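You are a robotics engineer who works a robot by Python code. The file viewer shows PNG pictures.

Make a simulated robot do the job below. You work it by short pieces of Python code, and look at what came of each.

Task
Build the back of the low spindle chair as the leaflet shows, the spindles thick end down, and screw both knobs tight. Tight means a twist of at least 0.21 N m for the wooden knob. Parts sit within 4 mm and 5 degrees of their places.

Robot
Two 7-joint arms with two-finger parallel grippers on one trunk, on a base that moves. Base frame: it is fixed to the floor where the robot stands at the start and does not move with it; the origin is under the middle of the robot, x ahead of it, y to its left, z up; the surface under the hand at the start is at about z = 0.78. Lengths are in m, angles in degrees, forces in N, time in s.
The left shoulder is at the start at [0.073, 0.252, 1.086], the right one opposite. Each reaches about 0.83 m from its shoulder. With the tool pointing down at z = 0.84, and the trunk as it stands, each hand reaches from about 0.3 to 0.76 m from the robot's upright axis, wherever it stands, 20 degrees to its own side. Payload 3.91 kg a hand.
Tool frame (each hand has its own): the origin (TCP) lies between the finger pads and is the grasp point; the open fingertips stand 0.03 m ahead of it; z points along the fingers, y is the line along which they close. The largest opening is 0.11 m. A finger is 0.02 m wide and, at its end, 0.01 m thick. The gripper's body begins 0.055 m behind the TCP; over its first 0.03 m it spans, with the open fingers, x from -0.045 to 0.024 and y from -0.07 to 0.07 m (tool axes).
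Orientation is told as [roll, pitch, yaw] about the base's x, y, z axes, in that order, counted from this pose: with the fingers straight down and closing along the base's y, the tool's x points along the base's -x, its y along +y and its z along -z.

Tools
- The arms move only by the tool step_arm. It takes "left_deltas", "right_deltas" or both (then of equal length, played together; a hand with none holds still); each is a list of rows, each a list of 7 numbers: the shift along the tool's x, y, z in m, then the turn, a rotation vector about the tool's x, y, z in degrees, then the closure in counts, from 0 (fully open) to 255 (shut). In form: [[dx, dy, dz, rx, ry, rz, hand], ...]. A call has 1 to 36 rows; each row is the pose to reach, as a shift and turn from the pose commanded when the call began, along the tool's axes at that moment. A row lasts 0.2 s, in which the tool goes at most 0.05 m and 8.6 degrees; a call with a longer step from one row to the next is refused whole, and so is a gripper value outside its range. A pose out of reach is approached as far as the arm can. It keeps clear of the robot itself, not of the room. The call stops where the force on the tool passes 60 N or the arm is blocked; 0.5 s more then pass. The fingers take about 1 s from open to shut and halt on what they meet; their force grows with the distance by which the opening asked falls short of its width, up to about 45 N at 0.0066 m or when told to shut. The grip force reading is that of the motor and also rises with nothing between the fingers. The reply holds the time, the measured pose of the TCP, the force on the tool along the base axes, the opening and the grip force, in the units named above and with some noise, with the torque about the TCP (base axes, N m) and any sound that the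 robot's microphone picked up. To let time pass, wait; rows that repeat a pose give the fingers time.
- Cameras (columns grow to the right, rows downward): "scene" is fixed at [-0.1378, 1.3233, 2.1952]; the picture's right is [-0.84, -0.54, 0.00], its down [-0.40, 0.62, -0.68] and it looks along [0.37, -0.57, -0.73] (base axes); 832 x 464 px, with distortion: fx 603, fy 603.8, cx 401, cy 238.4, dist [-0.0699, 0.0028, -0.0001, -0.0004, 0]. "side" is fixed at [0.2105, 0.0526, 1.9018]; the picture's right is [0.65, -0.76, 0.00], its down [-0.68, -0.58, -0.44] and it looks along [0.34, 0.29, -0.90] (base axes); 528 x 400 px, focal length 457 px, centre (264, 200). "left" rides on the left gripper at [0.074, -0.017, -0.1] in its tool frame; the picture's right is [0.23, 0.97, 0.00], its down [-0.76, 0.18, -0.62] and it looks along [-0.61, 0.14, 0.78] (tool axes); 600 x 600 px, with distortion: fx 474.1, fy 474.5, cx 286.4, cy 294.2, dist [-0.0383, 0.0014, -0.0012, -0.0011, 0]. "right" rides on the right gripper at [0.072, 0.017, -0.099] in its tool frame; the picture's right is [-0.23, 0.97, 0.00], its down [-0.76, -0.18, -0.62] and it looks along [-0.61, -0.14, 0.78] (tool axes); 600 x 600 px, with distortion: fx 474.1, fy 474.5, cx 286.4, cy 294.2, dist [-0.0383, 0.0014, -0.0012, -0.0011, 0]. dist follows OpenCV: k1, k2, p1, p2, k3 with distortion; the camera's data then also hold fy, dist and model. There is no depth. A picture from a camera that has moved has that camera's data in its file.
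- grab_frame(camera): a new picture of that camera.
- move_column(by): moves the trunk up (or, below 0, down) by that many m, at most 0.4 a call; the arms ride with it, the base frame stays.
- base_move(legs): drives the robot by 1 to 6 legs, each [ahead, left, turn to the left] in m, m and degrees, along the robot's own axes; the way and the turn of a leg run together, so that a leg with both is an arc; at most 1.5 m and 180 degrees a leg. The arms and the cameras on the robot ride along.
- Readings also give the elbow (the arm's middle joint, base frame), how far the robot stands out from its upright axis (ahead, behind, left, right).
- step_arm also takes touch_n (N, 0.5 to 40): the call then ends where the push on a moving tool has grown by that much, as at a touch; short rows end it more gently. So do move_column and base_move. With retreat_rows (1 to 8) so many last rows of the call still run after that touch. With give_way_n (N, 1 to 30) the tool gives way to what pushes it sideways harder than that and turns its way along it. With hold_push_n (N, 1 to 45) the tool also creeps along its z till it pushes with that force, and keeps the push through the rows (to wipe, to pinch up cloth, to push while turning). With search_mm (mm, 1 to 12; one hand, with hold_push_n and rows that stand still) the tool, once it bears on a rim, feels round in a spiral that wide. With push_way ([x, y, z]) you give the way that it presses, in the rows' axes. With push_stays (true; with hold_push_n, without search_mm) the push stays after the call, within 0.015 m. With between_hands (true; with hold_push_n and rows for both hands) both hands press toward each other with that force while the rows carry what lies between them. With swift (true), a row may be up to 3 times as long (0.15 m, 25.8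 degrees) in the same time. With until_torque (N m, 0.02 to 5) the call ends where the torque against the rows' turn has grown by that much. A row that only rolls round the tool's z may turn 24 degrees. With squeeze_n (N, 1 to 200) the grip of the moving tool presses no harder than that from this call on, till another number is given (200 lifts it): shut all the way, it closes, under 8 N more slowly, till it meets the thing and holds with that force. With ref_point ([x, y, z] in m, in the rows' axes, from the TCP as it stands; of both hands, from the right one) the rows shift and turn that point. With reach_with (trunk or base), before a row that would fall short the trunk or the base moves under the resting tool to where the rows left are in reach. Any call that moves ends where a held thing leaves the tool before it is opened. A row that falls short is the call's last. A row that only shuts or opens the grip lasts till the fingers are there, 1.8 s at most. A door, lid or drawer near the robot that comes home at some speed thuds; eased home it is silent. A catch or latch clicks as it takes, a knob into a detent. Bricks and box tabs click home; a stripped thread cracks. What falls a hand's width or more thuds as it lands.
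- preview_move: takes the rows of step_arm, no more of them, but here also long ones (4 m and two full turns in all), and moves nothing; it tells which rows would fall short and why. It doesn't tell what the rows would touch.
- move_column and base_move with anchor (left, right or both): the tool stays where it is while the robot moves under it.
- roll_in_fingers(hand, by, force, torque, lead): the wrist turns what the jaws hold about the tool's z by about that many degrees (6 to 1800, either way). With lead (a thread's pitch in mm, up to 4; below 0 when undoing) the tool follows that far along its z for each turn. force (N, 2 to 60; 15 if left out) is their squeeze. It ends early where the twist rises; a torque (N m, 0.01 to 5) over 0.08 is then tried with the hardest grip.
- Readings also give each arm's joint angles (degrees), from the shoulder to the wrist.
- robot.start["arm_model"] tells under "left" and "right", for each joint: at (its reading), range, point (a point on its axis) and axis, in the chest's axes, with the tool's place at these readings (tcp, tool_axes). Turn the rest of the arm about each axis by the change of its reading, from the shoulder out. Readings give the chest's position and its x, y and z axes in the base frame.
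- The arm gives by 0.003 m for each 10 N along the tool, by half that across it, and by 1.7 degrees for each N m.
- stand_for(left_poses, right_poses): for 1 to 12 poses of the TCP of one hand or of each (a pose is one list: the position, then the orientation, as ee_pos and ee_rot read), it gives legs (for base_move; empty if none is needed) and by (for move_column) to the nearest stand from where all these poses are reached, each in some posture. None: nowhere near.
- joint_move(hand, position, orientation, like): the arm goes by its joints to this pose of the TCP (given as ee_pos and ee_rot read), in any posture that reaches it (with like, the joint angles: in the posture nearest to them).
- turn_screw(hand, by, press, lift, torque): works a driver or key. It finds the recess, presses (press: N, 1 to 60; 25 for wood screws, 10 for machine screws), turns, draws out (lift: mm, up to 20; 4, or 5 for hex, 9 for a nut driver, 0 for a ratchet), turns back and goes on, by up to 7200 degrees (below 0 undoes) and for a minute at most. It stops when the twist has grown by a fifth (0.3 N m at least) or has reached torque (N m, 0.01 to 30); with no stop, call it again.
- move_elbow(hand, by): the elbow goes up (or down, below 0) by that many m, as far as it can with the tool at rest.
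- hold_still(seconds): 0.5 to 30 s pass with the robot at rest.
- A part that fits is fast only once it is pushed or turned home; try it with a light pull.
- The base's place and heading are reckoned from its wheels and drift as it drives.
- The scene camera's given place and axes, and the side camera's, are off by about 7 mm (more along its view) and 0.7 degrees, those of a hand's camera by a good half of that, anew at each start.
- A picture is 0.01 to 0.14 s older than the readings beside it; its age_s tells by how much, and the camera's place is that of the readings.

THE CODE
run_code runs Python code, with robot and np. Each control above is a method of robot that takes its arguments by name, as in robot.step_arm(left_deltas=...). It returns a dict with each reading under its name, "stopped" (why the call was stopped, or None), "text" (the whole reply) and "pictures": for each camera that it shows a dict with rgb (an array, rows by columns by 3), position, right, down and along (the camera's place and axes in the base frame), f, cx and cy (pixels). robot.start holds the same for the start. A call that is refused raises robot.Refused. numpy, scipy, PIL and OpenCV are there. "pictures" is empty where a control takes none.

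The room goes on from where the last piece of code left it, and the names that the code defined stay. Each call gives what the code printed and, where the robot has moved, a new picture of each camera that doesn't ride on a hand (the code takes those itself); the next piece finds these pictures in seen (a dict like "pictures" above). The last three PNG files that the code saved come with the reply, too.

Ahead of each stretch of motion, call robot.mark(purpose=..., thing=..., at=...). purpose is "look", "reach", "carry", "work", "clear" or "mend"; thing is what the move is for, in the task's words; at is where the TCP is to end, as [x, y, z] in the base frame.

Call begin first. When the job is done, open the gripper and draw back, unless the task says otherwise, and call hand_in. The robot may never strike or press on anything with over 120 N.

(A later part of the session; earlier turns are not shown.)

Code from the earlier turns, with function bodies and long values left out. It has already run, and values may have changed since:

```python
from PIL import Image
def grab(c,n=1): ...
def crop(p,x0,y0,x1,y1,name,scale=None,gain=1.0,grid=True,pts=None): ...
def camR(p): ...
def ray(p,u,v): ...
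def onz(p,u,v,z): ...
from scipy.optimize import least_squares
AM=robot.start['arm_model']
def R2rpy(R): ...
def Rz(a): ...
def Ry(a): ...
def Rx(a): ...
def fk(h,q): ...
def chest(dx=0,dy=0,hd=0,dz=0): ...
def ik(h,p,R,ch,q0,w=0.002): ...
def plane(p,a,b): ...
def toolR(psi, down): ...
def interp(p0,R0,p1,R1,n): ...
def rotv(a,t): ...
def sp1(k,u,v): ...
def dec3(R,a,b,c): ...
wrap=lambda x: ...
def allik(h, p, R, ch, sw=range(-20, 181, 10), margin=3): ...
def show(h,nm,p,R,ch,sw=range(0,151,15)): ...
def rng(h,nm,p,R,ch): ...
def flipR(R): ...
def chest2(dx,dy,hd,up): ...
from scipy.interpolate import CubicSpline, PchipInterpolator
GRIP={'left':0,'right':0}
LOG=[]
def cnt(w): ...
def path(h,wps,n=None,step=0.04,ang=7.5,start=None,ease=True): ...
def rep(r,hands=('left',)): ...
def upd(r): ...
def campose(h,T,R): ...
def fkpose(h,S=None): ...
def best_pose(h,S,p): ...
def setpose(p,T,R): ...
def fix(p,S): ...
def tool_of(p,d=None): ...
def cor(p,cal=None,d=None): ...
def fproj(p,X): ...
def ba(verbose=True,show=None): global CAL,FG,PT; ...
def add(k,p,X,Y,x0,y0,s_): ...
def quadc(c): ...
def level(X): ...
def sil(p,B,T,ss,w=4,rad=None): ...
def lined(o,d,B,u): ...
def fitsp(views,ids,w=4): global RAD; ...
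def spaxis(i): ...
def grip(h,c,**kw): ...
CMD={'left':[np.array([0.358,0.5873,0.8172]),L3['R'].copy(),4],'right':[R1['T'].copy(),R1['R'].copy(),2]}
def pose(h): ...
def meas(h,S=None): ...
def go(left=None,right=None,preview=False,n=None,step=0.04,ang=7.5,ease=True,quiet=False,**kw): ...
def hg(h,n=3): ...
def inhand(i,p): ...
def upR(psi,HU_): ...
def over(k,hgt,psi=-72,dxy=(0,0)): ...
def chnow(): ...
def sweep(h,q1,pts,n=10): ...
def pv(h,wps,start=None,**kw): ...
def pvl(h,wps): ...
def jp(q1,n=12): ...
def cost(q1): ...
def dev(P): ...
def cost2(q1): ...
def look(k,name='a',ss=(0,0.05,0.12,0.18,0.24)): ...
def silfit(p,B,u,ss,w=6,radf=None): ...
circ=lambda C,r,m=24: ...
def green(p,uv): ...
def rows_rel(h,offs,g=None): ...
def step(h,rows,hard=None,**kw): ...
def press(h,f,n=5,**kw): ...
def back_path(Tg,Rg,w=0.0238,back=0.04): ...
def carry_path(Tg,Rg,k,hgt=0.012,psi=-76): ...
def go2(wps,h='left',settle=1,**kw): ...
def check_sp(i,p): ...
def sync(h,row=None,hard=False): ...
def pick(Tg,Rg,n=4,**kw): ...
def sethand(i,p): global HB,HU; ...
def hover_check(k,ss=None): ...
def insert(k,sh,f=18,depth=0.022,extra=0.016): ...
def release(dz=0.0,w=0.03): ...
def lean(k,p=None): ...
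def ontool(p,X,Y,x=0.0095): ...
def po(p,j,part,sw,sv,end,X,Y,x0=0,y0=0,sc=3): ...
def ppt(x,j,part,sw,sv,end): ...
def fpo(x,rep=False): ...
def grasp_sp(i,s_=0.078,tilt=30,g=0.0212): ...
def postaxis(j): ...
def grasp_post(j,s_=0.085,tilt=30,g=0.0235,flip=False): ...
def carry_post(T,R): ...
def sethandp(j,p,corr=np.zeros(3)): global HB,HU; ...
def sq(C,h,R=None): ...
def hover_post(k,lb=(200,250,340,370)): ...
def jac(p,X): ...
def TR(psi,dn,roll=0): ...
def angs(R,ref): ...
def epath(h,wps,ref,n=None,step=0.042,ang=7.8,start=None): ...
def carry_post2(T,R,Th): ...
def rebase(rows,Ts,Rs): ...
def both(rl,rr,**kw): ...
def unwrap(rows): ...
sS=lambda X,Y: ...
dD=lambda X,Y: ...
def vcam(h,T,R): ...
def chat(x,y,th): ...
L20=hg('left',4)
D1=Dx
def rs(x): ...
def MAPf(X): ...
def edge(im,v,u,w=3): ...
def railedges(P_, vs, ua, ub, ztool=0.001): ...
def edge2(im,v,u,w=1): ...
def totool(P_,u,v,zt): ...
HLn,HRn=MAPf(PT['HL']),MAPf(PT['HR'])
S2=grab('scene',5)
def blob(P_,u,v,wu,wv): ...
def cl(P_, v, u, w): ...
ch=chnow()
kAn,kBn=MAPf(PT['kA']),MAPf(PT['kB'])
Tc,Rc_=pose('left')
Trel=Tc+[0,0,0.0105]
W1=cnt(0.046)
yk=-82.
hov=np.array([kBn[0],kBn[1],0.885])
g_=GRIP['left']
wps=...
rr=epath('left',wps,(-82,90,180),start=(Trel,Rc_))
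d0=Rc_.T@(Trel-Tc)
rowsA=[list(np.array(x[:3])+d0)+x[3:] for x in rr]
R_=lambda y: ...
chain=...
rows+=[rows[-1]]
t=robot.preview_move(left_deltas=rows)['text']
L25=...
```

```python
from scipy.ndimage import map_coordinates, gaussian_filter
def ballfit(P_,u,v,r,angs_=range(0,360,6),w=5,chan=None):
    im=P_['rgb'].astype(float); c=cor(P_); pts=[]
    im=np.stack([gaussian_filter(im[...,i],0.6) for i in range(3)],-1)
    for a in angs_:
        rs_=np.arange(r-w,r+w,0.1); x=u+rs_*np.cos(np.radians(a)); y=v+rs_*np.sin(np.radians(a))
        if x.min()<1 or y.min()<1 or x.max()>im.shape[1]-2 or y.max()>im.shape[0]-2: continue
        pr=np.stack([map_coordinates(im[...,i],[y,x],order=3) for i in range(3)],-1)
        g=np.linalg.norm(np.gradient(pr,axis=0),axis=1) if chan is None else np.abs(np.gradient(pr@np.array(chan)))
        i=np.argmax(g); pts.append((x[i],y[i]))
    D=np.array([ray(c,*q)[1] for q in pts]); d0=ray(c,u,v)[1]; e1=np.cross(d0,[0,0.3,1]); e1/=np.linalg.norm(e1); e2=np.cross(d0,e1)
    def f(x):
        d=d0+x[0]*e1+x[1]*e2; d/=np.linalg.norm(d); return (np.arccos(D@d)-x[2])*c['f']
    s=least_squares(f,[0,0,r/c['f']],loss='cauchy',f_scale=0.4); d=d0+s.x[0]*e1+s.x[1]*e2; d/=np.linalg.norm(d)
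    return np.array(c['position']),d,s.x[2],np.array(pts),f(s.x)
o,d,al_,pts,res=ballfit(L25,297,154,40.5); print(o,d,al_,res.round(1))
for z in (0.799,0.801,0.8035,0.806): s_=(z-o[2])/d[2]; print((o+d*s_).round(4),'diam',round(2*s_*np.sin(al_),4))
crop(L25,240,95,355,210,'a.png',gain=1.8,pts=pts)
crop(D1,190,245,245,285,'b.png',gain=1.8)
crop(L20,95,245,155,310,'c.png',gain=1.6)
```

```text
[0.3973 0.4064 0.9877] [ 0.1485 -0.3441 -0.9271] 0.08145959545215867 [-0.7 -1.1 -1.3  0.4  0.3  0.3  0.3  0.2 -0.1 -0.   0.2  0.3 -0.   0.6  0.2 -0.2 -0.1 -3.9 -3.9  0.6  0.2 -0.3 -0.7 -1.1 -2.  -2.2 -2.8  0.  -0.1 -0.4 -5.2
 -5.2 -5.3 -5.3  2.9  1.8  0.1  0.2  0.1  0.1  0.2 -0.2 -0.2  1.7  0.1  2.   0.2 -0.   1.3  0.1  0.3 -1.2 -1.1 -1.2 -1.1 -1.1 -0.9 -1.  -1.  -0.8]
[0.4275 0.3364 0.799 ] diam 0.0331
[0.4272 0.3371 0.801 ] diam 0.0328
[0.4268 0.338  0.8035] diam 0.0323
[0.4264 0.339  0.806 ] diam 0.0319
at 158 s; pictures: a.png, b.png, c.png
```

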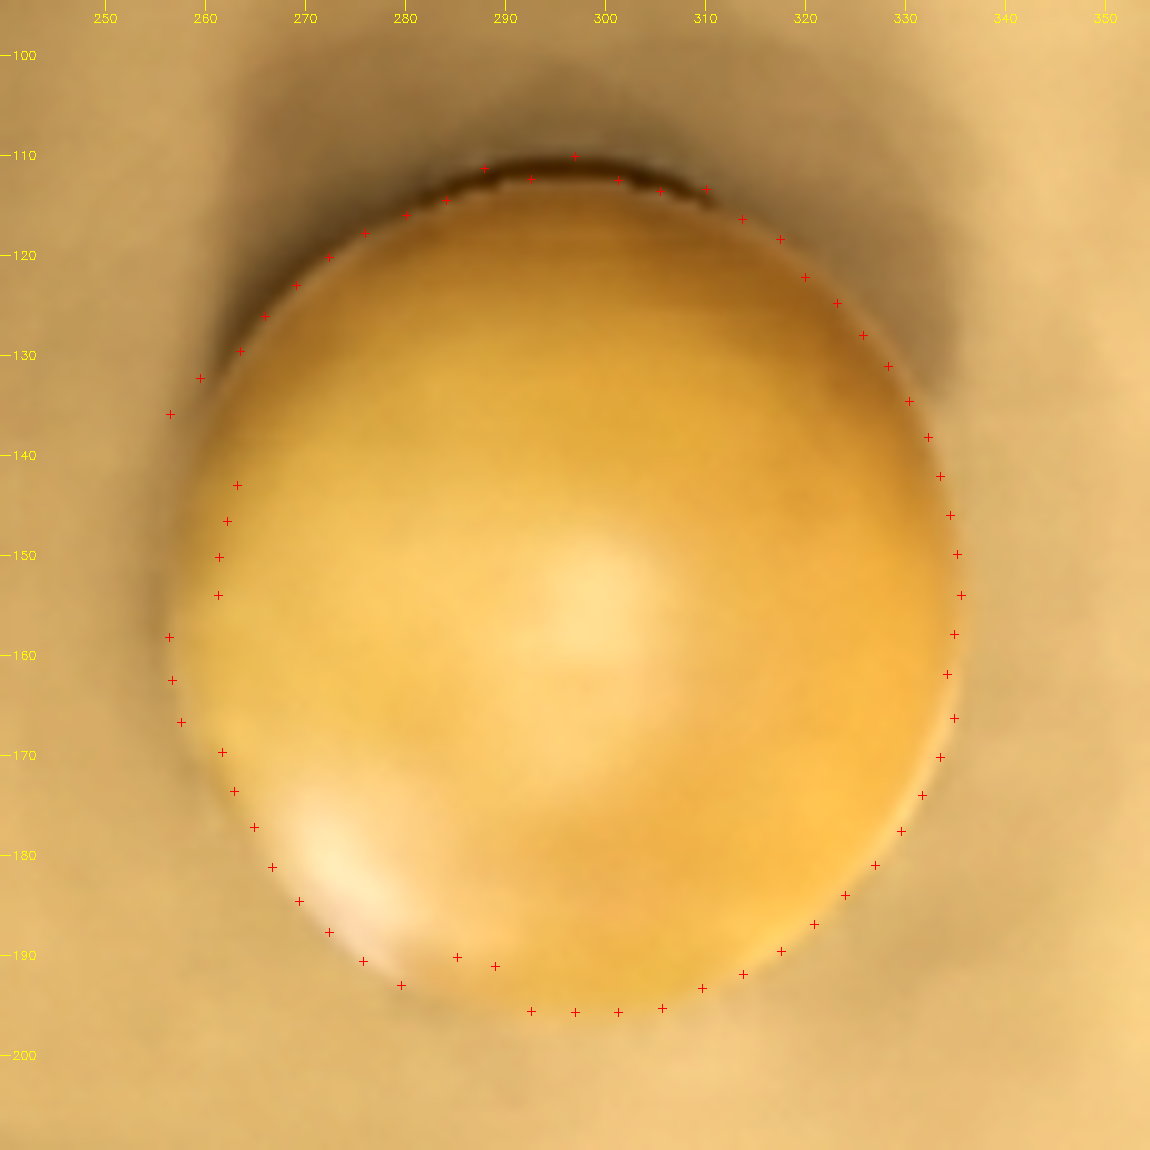

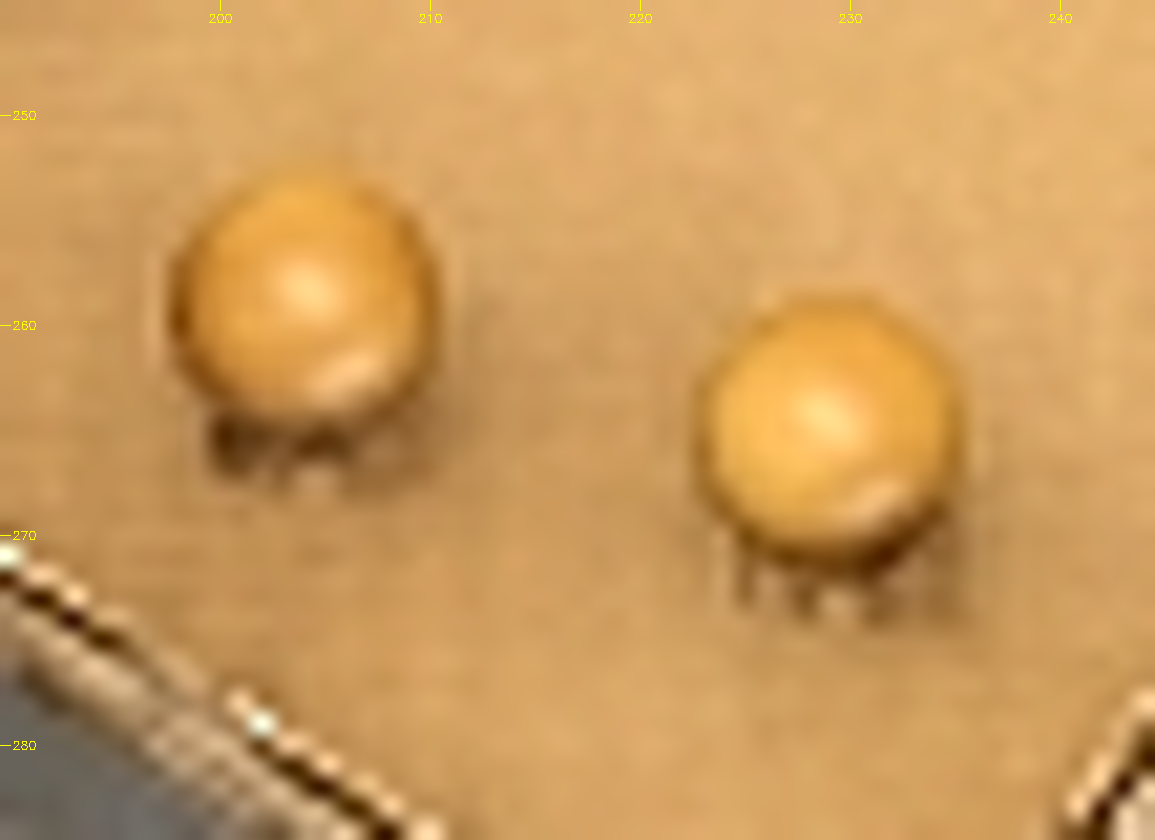

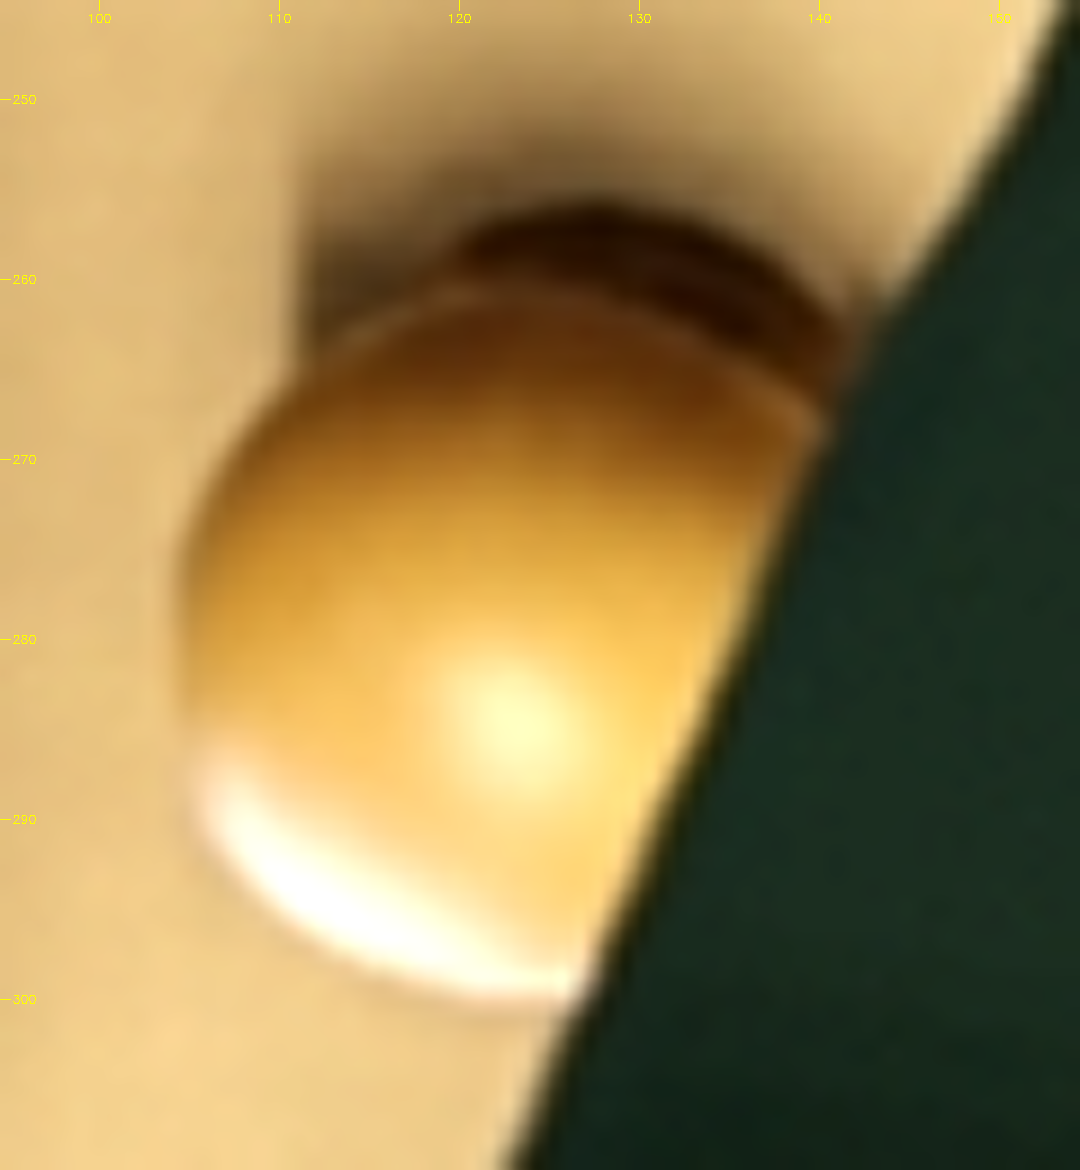

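```python
Tk=np.array([0.4268,0.338,0.8205]); Rk=pose('left')[1]; yk=angs(Rk,(-82,90,180)); print(yk); yk=yk[0]-(0)
print(R2rpy(Rk)); Rk=R_(-82.2); yk=-82.2
chain=[(Tk,Rk),(Tk+[0,0,0.06],Rk),(np.array([0.47,0.32,0.99]),R_(yk+20)),(np.array([0.54,0.22,1.12]),R_(yk+60)),(np.array([0.63,0.02,1.18]),R_(yk+110)),(np.array([HRn[0],HRn[1],1.15]),R_(yk+145)),(np.array([HRn[0],HRn[1],1.12]),R_(yk+145))]
t=pvl('left',chain); print(t)
if 'every row' in t:
    rows=path('left',[(Tk+[0,0,0.025],Rk),(Tk,Rk)],n=4); rows+=[rows[-1]]
    r=step('left',rows)
    L26=hg('left',5); Image.fromarray(L26['rgb']).save('l.png'); print(fproj(cor(L26),[0.4268,0.338,0.8035]))
```

```text
[-82.0017  90.0003 180.1191]
[  0.0299   0.0004 -82.1209]
every row is in reach
t 159.2 stopped stopped in row 5 (left hand): the force on the tool passed its limit at 67 N (the readings are from after the stop); the commanded pose is now the measured one
left [0.4317, 0.3381, 0.842] [2.7, 0.3, -82.1] F [-0.5, -0.6, 0.0] T [0.02, 0.01, 0.0] w 0.0452 0.0 q [81.7, 89.3, -103.5, 131.4, 58.4, -60.3, -35.2] el [0.2194, 0.508, 1.1892]
["left joints allow a turn about the tool's z of: [130.0, -200.0]", 'stops so far: 1, the hardest at 67 N', 'stopped in row 5 (left hand): the force on the tool passed its limit at 67 N (the readings are from after the stop); the commanded pose is now the measured one']
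  resync; turn off by [ 0.66 -2.65  0.05]
[[276.5574 195.7041]]
at 159 s; hardest force stop 67 N; pictures: scene, side, l.png
```

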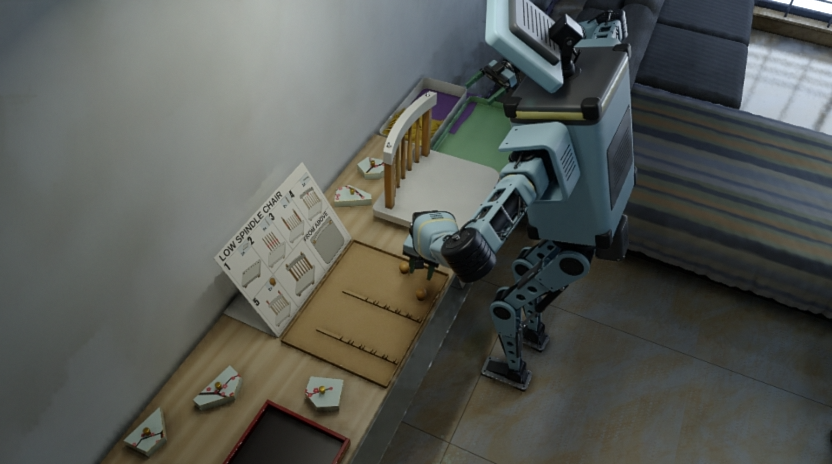

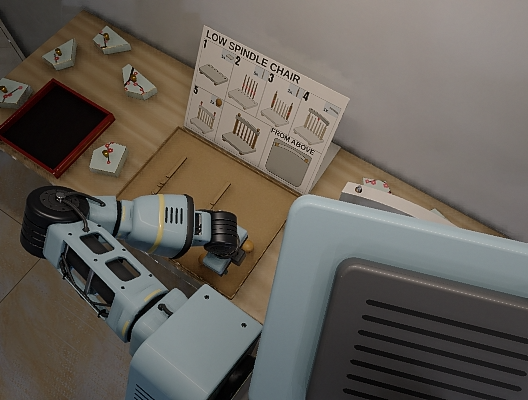

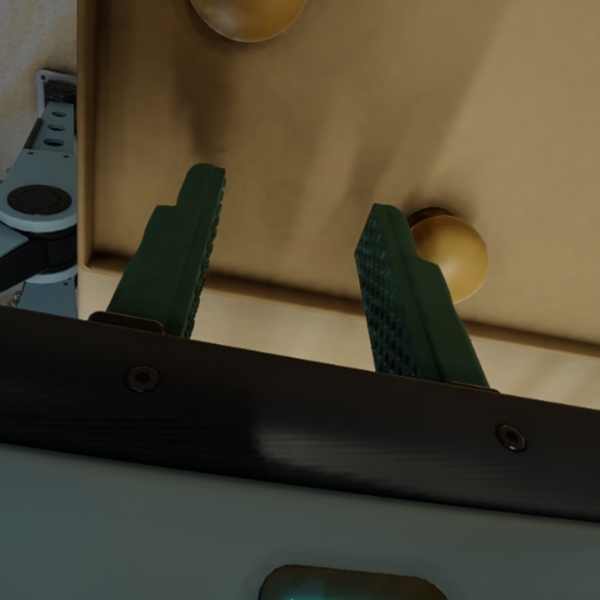

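```python
print(r['text'])
print(LOG[-2]['chest position'],LOG[-2]['chest axes'],LOG[-2]['robot x, y, heading'])
m=meas('left'); CMD['left']=[m[0],m[1],1]
L26=hg('left',5); S3=grab('scene',5); D3=grab('side',5)
o,d,al_,pts,res=ballfit(L26,446,259,43,angs_=range(-80,80,5)); print(al_,res.round(1))
s_=0.01625/np.sin(al_); print((o+d*s_).round(4), (o+d*(0.8035-o[2])/d[2]).round(4))
crop(L26,385,190,505,320,'a.png',gain=1.8,pts=pts)
o,d,al_,pts2,res=ballfit(L26,248,-20,62,angs_=range(25,155,5),w=7); print(al_,res.round(1)); print((o+d*(0.8035-o[2])/d[2]).round(4),kAn)
a=crop(S3,385,245,445,310,'b.png',gain=1.6,scale=12); b=crop(S2,385,245,445,310,'b.png',gain=1.6,scale=12); Image.fromarray(np.hstack([b,a])).save('b.png')
```

```text
t: 159.2
left_ee_pos: [0.4317, 0.3381, 0.842]
left_ee_rot: [2.7, 0.3, -82.1]
left_wrist_force: [-0.5, -0.6, 0.0]
left_ft_torque: [0.02, 0.01, 0.0]
left_gripper_width: 0.0452
left_gripper_force: 0.0
left_joint angles: [81.7, 89.3, -103.5, 131.4, 58.4, -60.3, -35.2]
left_elbow: [0.2194, 0.508, 1.1892]
right_ee_pos: [0.585, -0.3154, 1.0373]
right_ee_rot: [0.1, -66.7, 66.0]
right_wrist_force: [0.7, -0.1, 0.3]
right_ft_torque: [0.0, 0.0, -0.02]
right_gripper_width: 0.1102
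right_gripper_force: 0.1
right_joint angles: [88.2, 92.4, -91.7, 131.6, 142.8, -20.9, -73.8]
right_elbow: [0.286, -0.6605, 1.2049]
left joints allow a turn about the tool's z of: [130.0, -200.0]
trunk travel left (down, up): [-0.469, 0.046]
robot x, y, heading: [0.192, -0.0817, 3.6]
stands out: [0.448, 0.28, 0.652, 0.653]
chest position: [0.2127, -0.0799, 1.2171]
chest axes: [[0.9503, 0.0636, -0.3049], [-0.0669, 0.9978, -0.0001], [0.3042, 0.0205, 0.9524]]
stops so far: 1, the hardest at 67 N
stopped in row 5 (left hand): the force on the tool passed its limit at 67 N (the readings are from after the stop); the commanded pose is now the measured one
[0.2122, -0.0792, 1.2192] [[0.9508, 0.0644, -0.303], [-0.0675, 0.9977, 0.0001], [0.3023, 0.0204, 0.953]] [0.1916, -0.0817, 3.7]
0.09205059458040096 [ 0.3  0.3  0.6 -1.2 -1.1 -0.5 -0.1 -0.1 -0.2 -0.2 -0.   0.3  0.3  0.2 -0.1 -0.3 -0.1  0.1  0.3  0.1 -0.  -0.2  1.6 -0.5  1.2  0.9  0.8  0.3  0.2 -0.2 -0.4
 -0.5]
[0.4894 0.3368 0.8085] [0.4927 0.3343 0.8035]
0.11448065777189984 [-0.   0.2  0.1 -1.5 -1.5 -1.4  0.2 -0.   0.   0.2 -0.2  0.1 -0.1 -0.2 -0.   0.1  0.1 -0.   0.1  0.1  0.   0.  -0.   0.  -0.1 -0.1]
[0.3986 0.3937 0.8035] [0.3992 0.3962 0.8037]
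at 159 s; pictures: a.png, b.png
```

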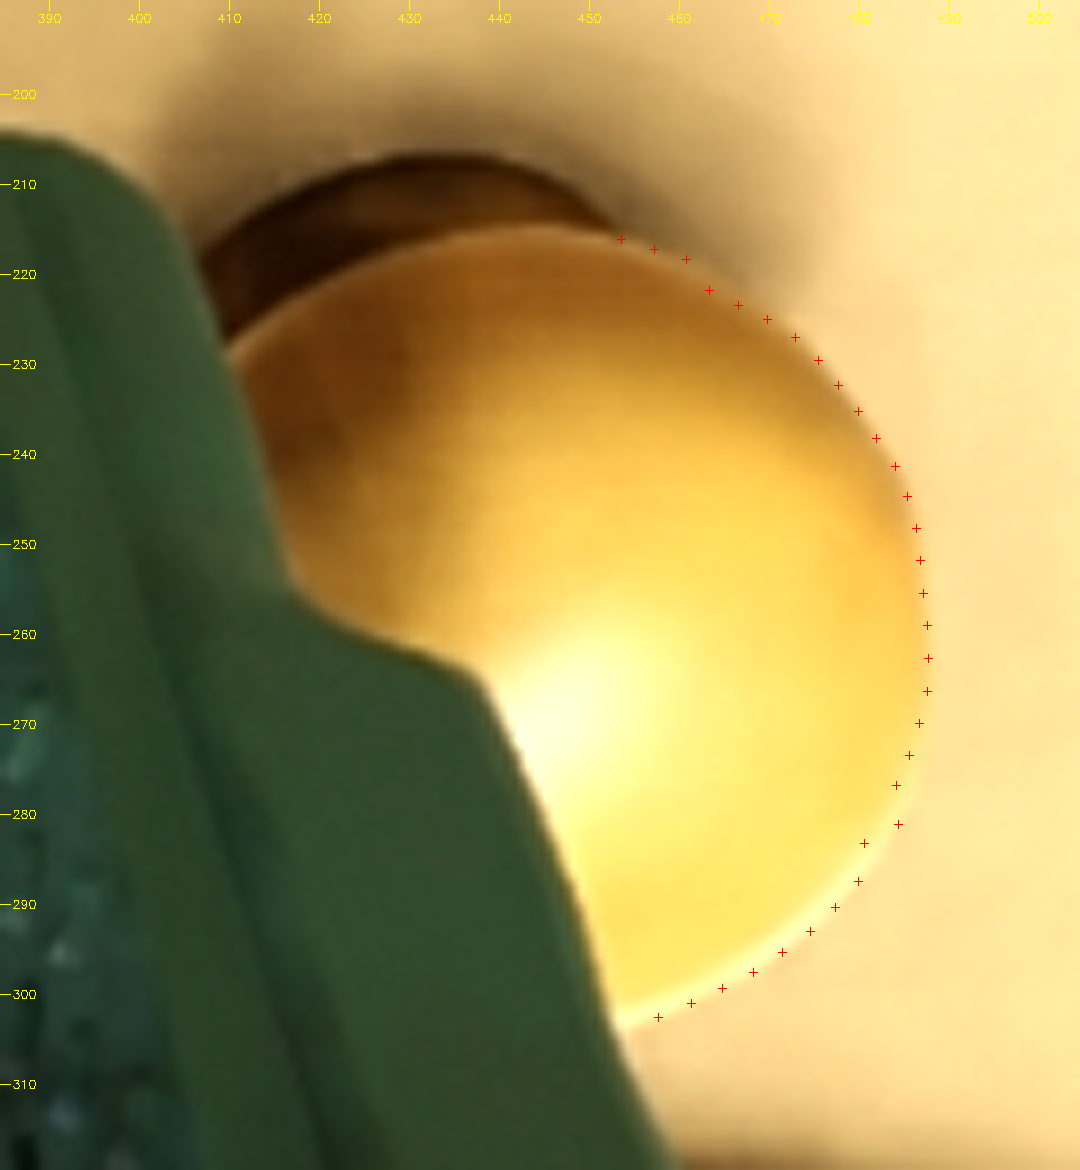

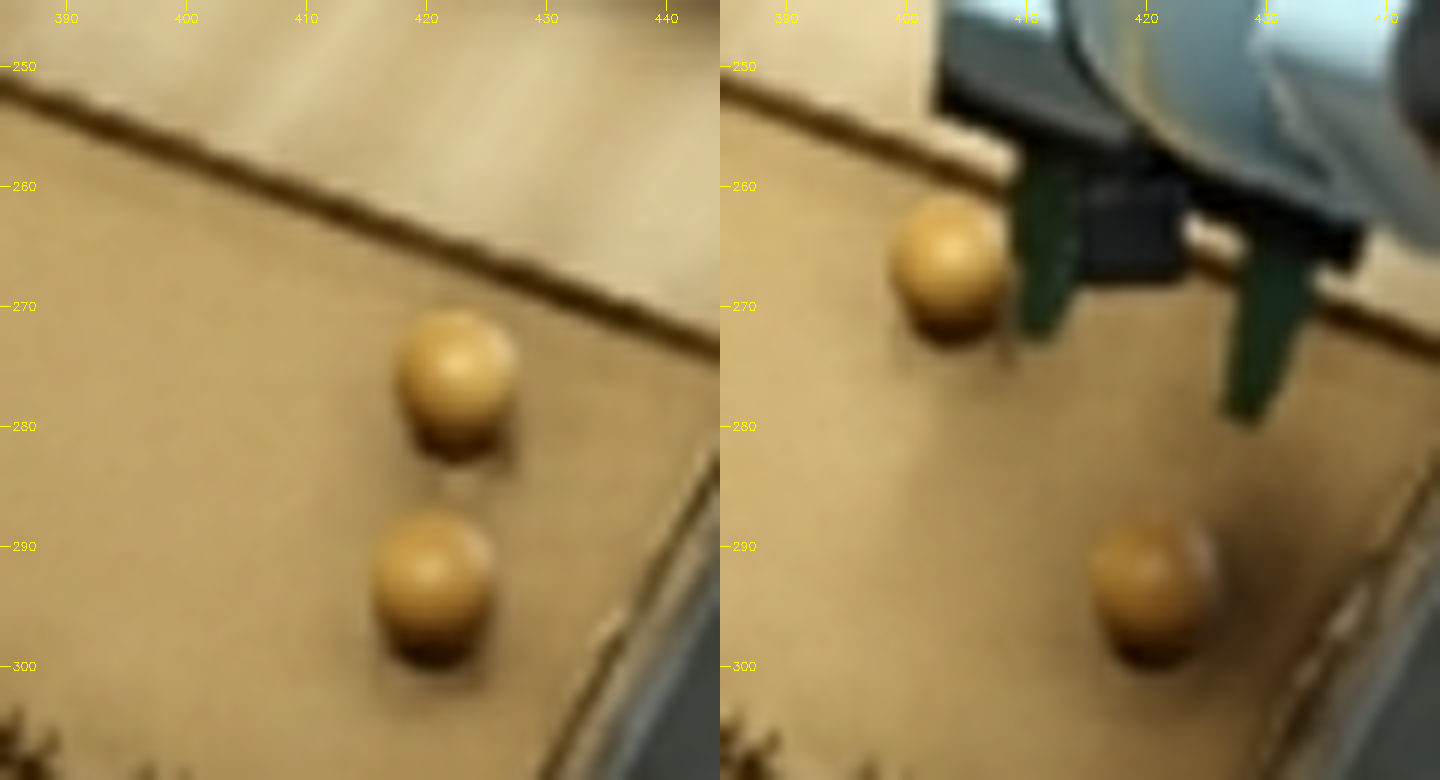

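```python
ch=chnow(); kB2=np.array([0.4925,0.3345,0.8035])
for nm,P_ in [('now',[0.4317,0.338,0.842]),('up',[0.44,0.338,0.875]),('hov',[kB2[0],kB2[1],0.865]),('grip',[kB2[0],kB2[1],0.8205])]:
    print(nm)
    for s_,q,el in allik('left',P_,TR(-82,90,180),ch,sw=[80,90,95,100,105,110,115,120,130]):
        if q[5]<0 and q[1]<91: print('  ',s_,q.round(0),el.round(3))
```

```text
now
   80 [-10.  64.   4. 130.  56. -87. -52.] [0.154 0.469 1.068]
   90 [-10.  72.  -1. 130.  58. -79. -47.] [0.173 0.488 1.108]
   95 [-10.  77.  -4. 130.  60. -75. -45.] [0.184 0.495 1.128]
   100 [ -7.  81.  -8. 130.  61. -71. -42.] [0.196 0.5   1.148]
   105 [  2.  85. -20. 130.  62. -67. -40.] [0.21  0.504 1.167]
   110 [ 72.  88. -92. 130.  62. -62. -37.] [0.224 0.506 1.187]
up
   80 [ -8.  67.   7. 132.  61. -89. -50.] [0.165 0.477 1.083]
   90 [-11.  76.   5. 132.  64. -81. -46.] [0.181 0.494 1.126]
   95 [-13.  80.   4. 132.  65. -77. -44.] [0.191 0.5   1.147]
   100 [-15.  84.   4. 132.  66. -72. -42.] [0.201 0.504 1.169]
   105 [-24.  89.  10. 132.  67. -68. -40.] [0.213 0.506 1.19 ]
hov
   80 [ 17.  69. -18. 123.  62. -88. -49.] [0.222 0.481 1.081]
   90 [ 30.  76. -35. 123.  66. -79. -45.] [0.237 0.494 1.123]
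   95 [ 44.  79. -51. 123.  68. -75. -43.] [0.247 0.499 1.144]
   100 [ 67.  81. -76. 123.  69. -71. -41.] [0.257 0.501 1.165]
   105 [  95.   81. -107.  123.   71.  -67.  -40.] [0.268 0.502 1.185]
   110 [ 117.   79. -131.  123.   72.  -62.  -38.] [0.28  0.501 1.205]
grip
   80 [ 17.  65. -22. 119.  57. -84. -51.] [0.221 0.471 1.061]
   90 [ 29.  72. -39. 119.  61. -76. -46.] [0.239 0.487 1.099]
   95 [ 39.  75. -52. 119.  63. -72. -44.] [0.25  0.492 1.118]
   100 [ 55.  77. -70. 119.  64. -68. -42.] [0.262 0.495 1.137]
   105 [ 74.  78. -91. 119.  66. -64. -40.] [0.274 0.497 1.156]
   110 [  93.   77. -113.  119.   67.  -60.  -38.] [0.288 0.497 1.174]
   115 [ 108.   75. -130.  119.   68.  -56.  -36.] [0.301 0.495 1.192]
   120 [ 118.   72. -143.  119.   69.  -52.  -34.] [0.316 0.491 1.209]
at 159 s; pictures: none, as the robot has not moved
```

```python
robot.mark(purpose='mend',thing='knob',at=[float(kB2[0]),float(kB2[1]),0.821])
Rk=R_(-82.2)
rows=path('left',[(np.array([0.436,0.338,0.872]),Rk),(np.array([0.468,0.336,0.882]),Rk),(np.array([kB2[0],kB2[1],0.868]),Rk)],n=8); rows+=[rows[-1]]
t=robot.preview_move(left_deltas=rows)['text']; print(t)
if 'every row' in t:
    r=step('left',rows)
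    L27=hg('left',5); Image.fromarray(L27['rgb']).save('l.png'); print(fproj(cor(L27),kB2))
```

```text
every row is in reach
t 161.9 stopped None
left [0.4901, 0.3362, 0.8702] [-0.6, -0.2, -82.1] F [0.3, 0.6, -0.2] T [0.0, -0.03, 0.0] w 0.0457 0.1 q [85.3, 82.1, -96.1, 123.5, 71.6, -68.9, -41.0] el [0.2628, 0.5029, 1.1798]
["left joints allow a turn about the tool's z of: [130.0, -210.0]", 'stops so far: 1, the hardest at 67 N']
  read-aim [-2.6  1.8  2.5] [-0.27  0.6   0.11]
[[296.8104 170.5961]]
at 162 s; pictures: scene, side, l.png
```

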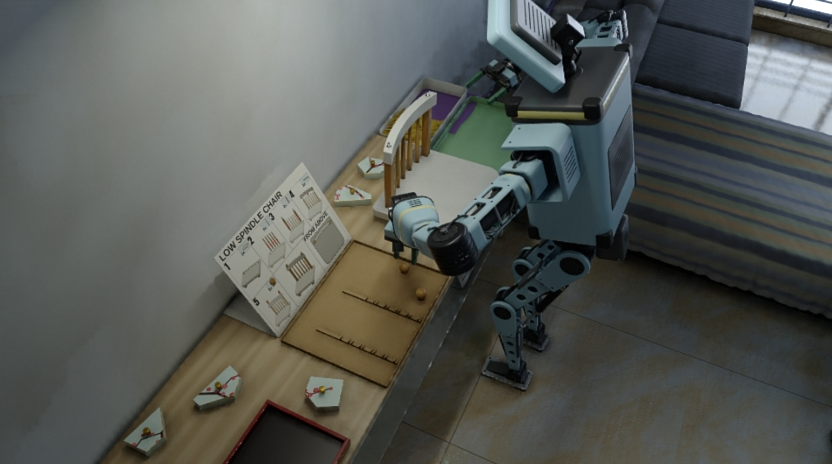

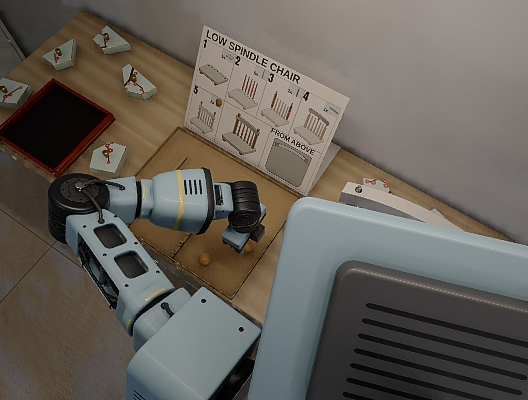

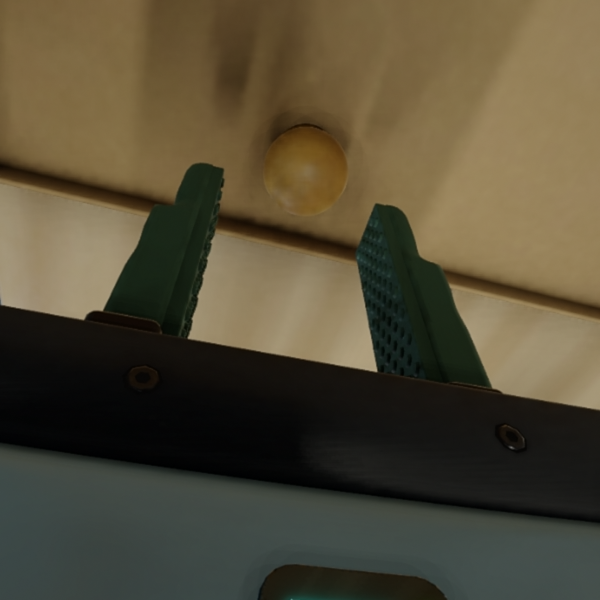

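```python
m=meas('left'); CMD['left']=[m[0],m[1],1]; L27=hg('left',6)
o,d,al_,pts,res=ballfit(L27,306,171,43.5,w=4); print(al_,res.round(1))
for z in (0.801,0.8035,0.806): s_=(z-o[2])/d[2]; print((o+d*s_).round(4),'diam',round(2*s_*np.sin(al_),4))
crop(L27,250,110,365,230,'a.png',gain=2.2,pts=pts)
K27=(o,d,al_)
```

```text
0.08617622802847821 [-0.1 -0.1 -0.2  1.8  1.8 -0.   1.5 -0.3 -0.4  0.  -0.3  2.   2.2  2.2  2.3  2.2 -0.2  1.8  1.7  1.5 -3.8 -3.8 -3.9 -4.   1.1  0.2  0.3  0.2 -0.1 -0.  -0.2
 -2.  -1.6 -0.4  0.  -0.  -0.  -0.  -0.2 -0.2 -0.3  0.   2.3  2.5  0.4  0.3  0.7  2.8  0.4  0.6  0.3 -0.4 -0.3 -0.5 -0.5 -0.4 -0.   0.2  0.3  0.6]
[0.4943 0.3344 0.801 ] diam 0.0324
[0.4938 0.3354 0.8035] diam 0.0319
[0.4934 0.3364 0.806 ] diam 0.0315
at 162 s; pictures: a.png
```

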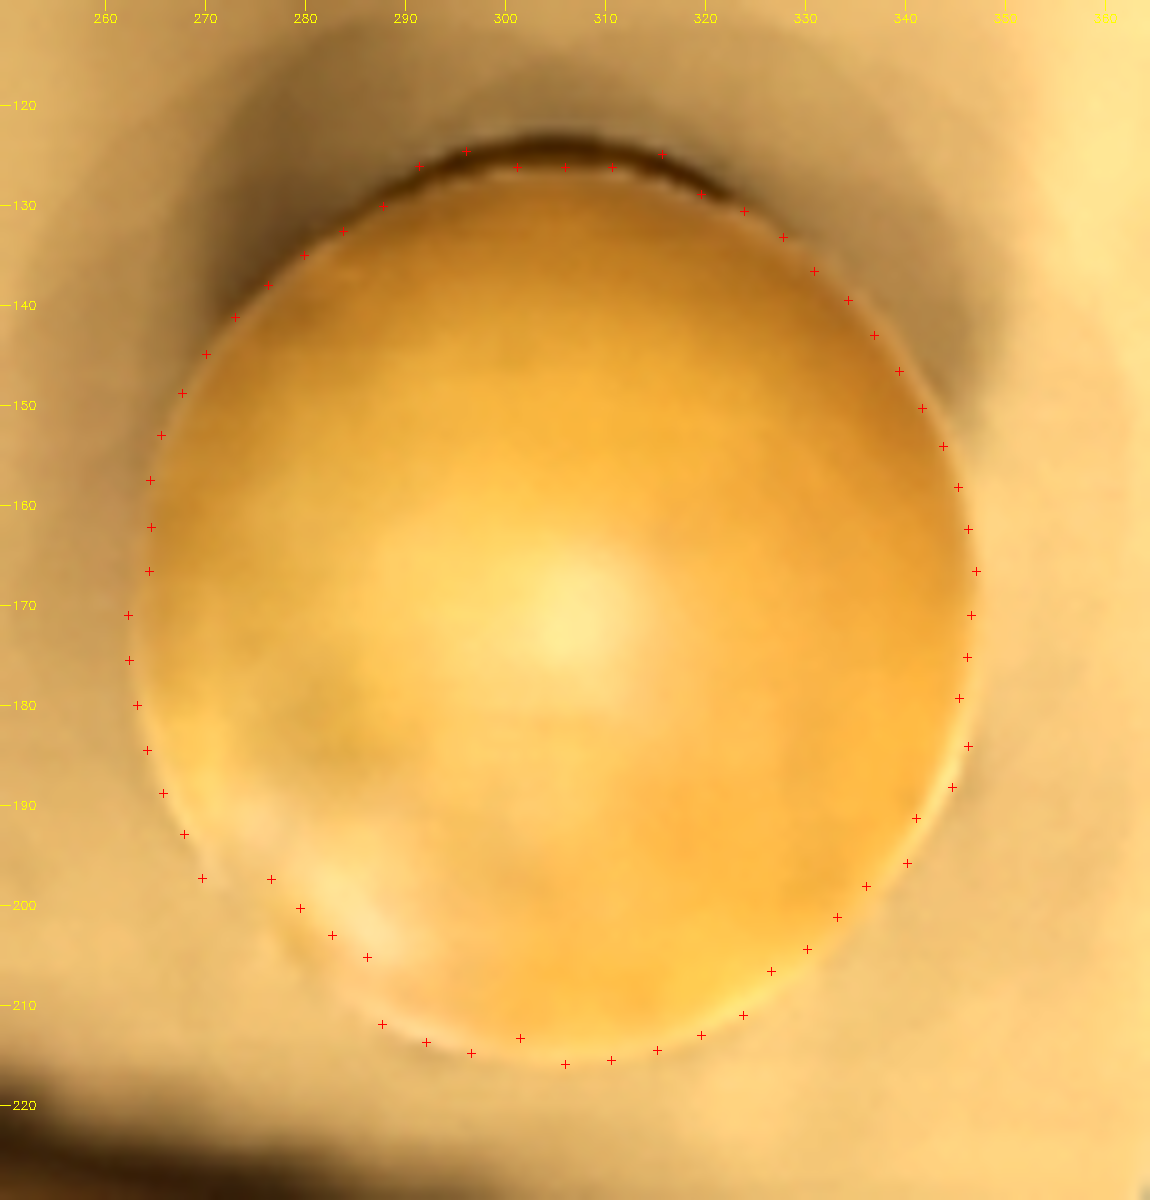

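```python
Tk=np.array([0.4939,0.3352,0.8205])
rows=path('left',[(Tk+[0,0,0.035],Rk),(Tk,Rk)],n=10,ease=False); rows+=[rows[-1]]
t=robot.preview_move(left_deltas=rows)['text']; print(t)
if 'every row' in t:
    r=step('left',rows,touch_n=4)
    L28=hg('left',6); Image.fromarray(L28['rgb']).save('l.png'); print(fproj(cor(L28),[0.4939,0.3352,0.8035]))
```

```text
every row is in reach
t 164.5 stopped None
left [0.4939, 0.3346, 0.8189] [0.1, 0.2, -82.5] F [0.3, -0.4, -0.6] T [-0.03, 0.01, 0.0] w 0.0457 0.1 q [82.9, 77.1, -101.8, 117.9, 66.1, -62.0, -38.9] el [0.2849, 0.4939, 1.1661]
["left joints allow a turn about the tool's z of: [130.0, -210.0]", 'stops so far: 1, the hardest at 67 N']
  read-aim [-0.2 -0.5 -1.7] [ 0.21 -0.04 -0.31]
[[294.4739 235.8831]]
at 165 s; pictures: scene, side, l.png
```

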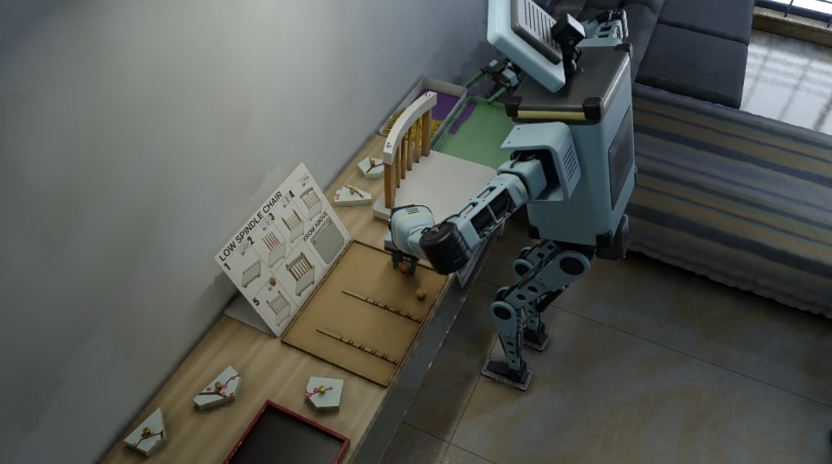

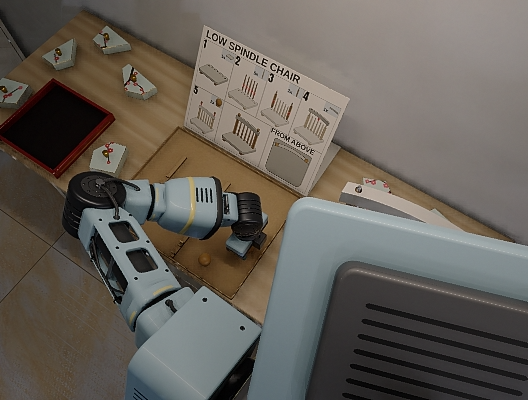

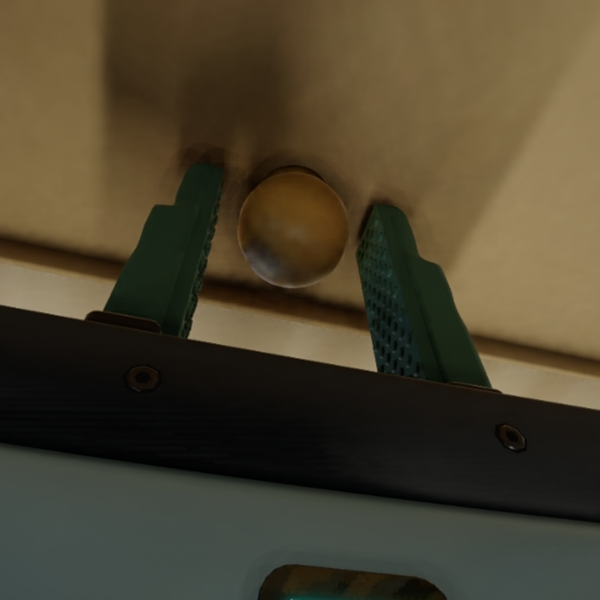

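```python
o,d,al_,pts,res=ballfit(L28,293.5,229.5,57,w=4); print(al_,res.round(1))
T_,Rr=tool_of(L28); print(T_)
for D_ in (0.0315,0.032,0.0325,0.033):
    X_=o+d*D_/2/np.sin(al_); print(D_,X_.round(4),'tool',(Rr.T@(X_-T_)*1000).round(1))
crop(L28,220,150,365,300,'a.png',gain=2.4,pts=pts)
o1,d1,a1=K27
A_=sum(np.eye(3)-np.outer(x,x) for x in (d,d1)); b_=(np.eye(3)-np.outer(d,d))@o+(np.eye(3)-np.outer(d1,d1))@o1; X_=np.linalg.solve(A_,b_); print('tri',X_.round(4),2*np.linalg.norm(X_-o)*np.sin(al_))
```

```text
0.1168328491927531 [-0.4 -0.2 -0.3 -1.3 -1.  -0.6 -0.1  0.6  1.1  0.9  0.1 -0.1  2.5  2.5  2.4  2.4  2.4  2.4  2.6  2.4  2.3  2.   1.7  1.3 -0.1  0.3 -1.9 -1.8 -2.  -2.1 -2.4
 -2.9 -0.7 -0.3 -0.3 -0.  -0.1 -0.2 -0.5 -0.   0.   0.5  0.4  2.9  0.7  0.7  0.4  0.4  0.6  0.4 -0.1  0.  -0.2 -0.2  0.1  0.2 -0.  -1.9 -1.7 -0.9]
[0.4937 0.3349 0.8195]
0.0315 [0.492  0.3385 0.8062] tool [ 3.8 -1.2 13.2]
0.032 [0.4924 0.3375 0.8044] tool [ 2.8 -0.9 15.1]
0.0325 [0.4928 0.3365 0.8025] tool [ 1.7 -0.7 16.9]
0.033 [0.4933 0.3355 0.8007] tool [ 0.7 -0.4 18.8]
tri [0.4957 0.3304 0.7913] 0.03554914715574671
at 165 s; pictures: a.png
```

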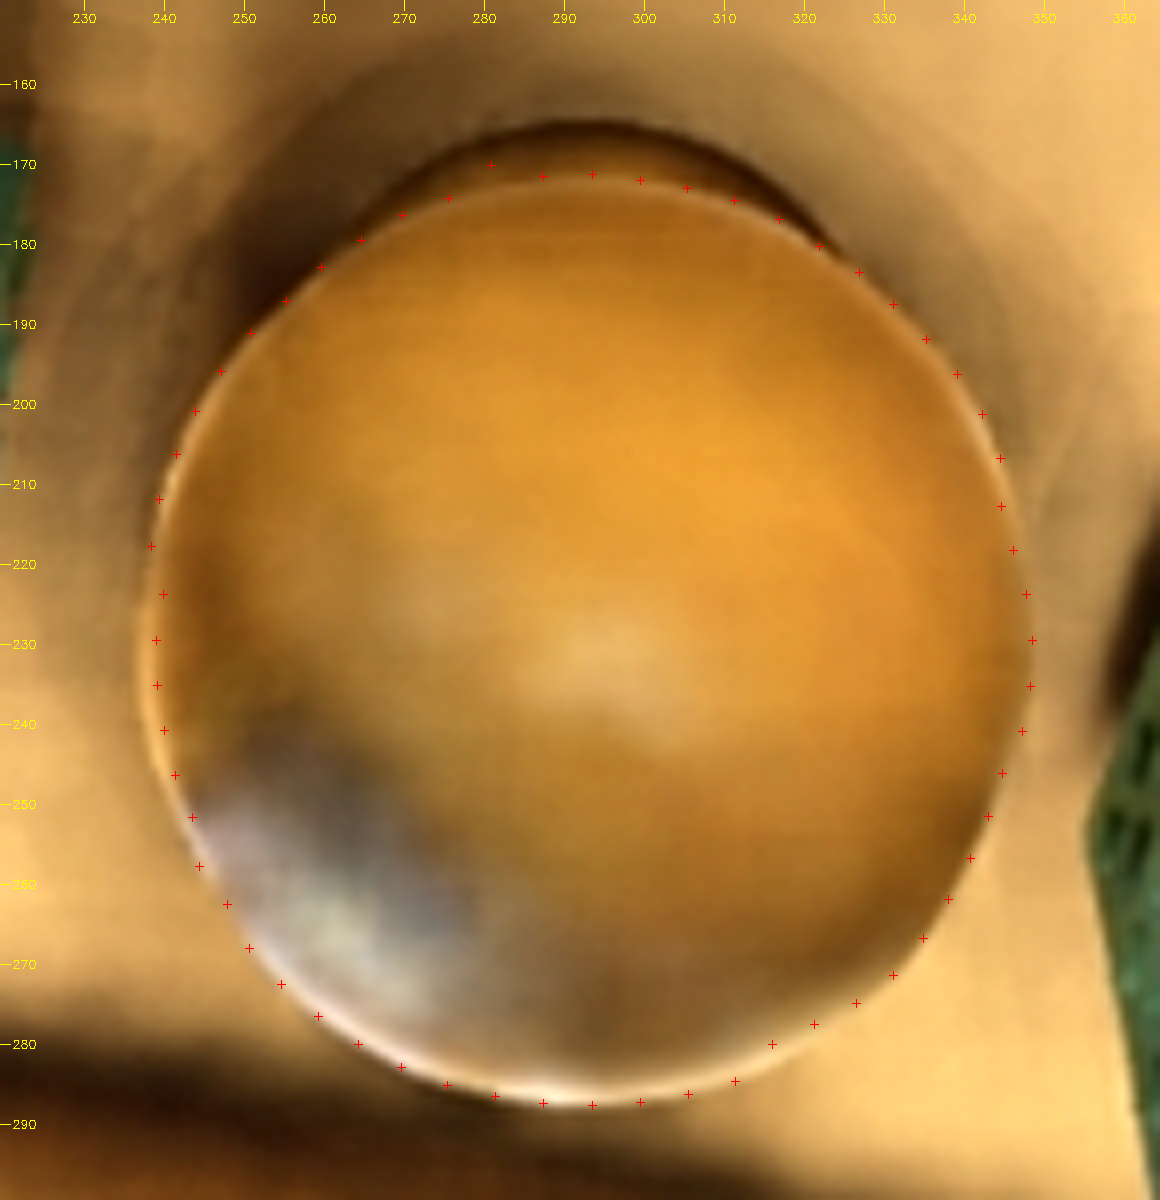

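```python
def rimfit(P_,pts0,z,r0=None):
    im=gaussian_filter(P_['rgb'].astype(float).sum(2),0.5); c=cor(P_); pts0=np.array(pts0,float); f=PchipInterpolator(pts0[:,0],pts0[:,1]); Q=[];U=[]
    for u in np.arange(pts0[0,0],pts0[-1,0]+.1,2):
        n=np.array([f(u,1),-1.]); n/=np.linalg.norm(n); s=np.arange(-2.5,2.5,0.05); x=u+s*n[0]; y=f(u)+s*n[1]
        g=np.gradient(map_coordinates(im,[y,x],order=3)); i=np.argmax(g); U.append((x[i],y[i])); Q.append(onz(c,x[i],y[i],z)[:2])
    Q=np.array(Q); m=Q.mean(0); dv=m-c['position'][:2]; dv/=np.linalg.norm(dv)
    s=least_squares(lambda x:np.r_[(np.linalg.norm(Q-x[:2],axis=1)-x[2])*1e3,0 if r0 is None else (x[2]-r0)*1e5],np.r_[m+dv*0.012,0.012]); return s.x,np.abs(s.fun).max(),np.array(U)
x,e,U=rimfit(L28,[(266,176),(272,170.8),(281,166.5),(293,164.6),(305,166.3),(315,171.5),(321,177)],0.7833); print(x.round(4),e)
crop(L28,250,155,335,195,'a.png',gain=2.4,pts=U)
x2,e,U2=rimfit(L26,[(408,218),(414,212.5),(422,208.3),(433,206.2),(443,208),(451,213)],0.7833); print(x2.round(4),e)
x3,e,U3=rimfit(L20,[(120,258.3),(123,256.5),(127,255.6),(132,256.3),(137,259),(140,262)],0.7833); print(x3.round(4),e,PT['kA'])
```

```text
[0.4929 0.3363 0.012 ] 0.09402603774514261
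[0.4942 0.3344 0.012 ] 0.08996357750251302
[0.3957 0.3944 0.0118] 0.212959034029939 [0.3959 0.3953 0.8037]
at 165 s; pictures: a.png
```

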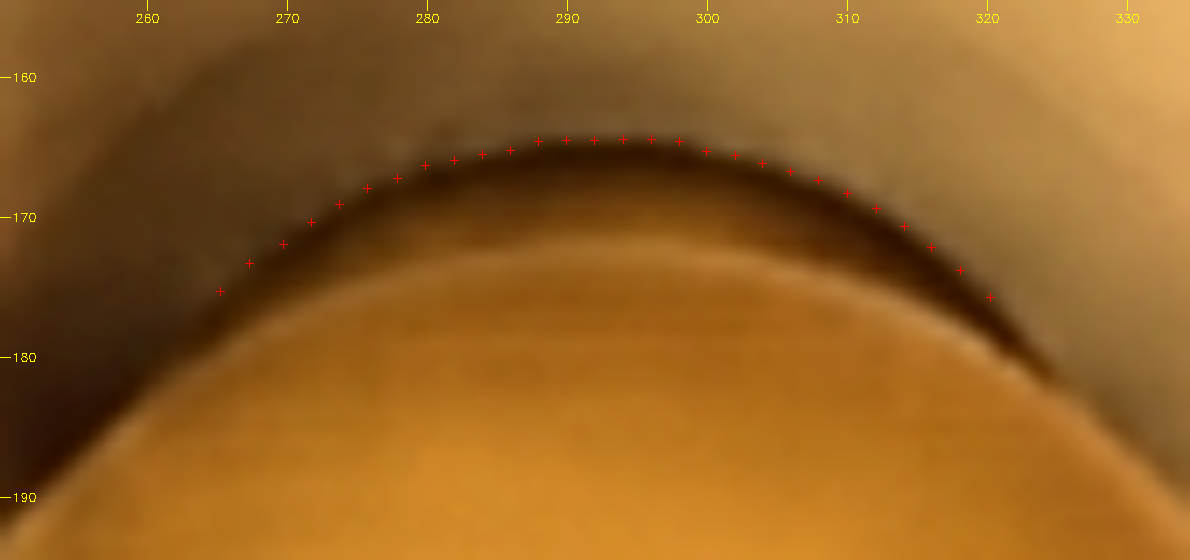

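```python
rows=[[0.0015,-0.0006,-0.0005,0,0,0,W1],[0.0015,-0.0006,-0.0005,0,0,0,255]]
r=step('left',rows)
L29=hg('left',6); Image.fromarray(L29['rgb']).save('l.png')
crop(L29,220,150,385,310,'a.png',gain=2.4)
```

```text
t 165.4 stopped None
left [0.4938, 0.3348, 0.8203] [0.1, 0.2, -82.5] F [0.9, -0.1, 0.4] T [-0.04, 0.0, -0.01] w 0.0305 44.8 q [82.9, 77.4, -101.7, 118.1, 66.2, -62.0, -39.1] el [0.2797, 0.4953, 1.1656]
["left joints allow a turn about the tool's z of: [130.0, -210.0]", 'stops so far: 1, the hardest at 67 N']
  read-aim [ 0.4 -1.3 -0.1] [ 0.16 -0.04 -0.27]
at 165 s; pictures: scene, side, l.png, a.png
```

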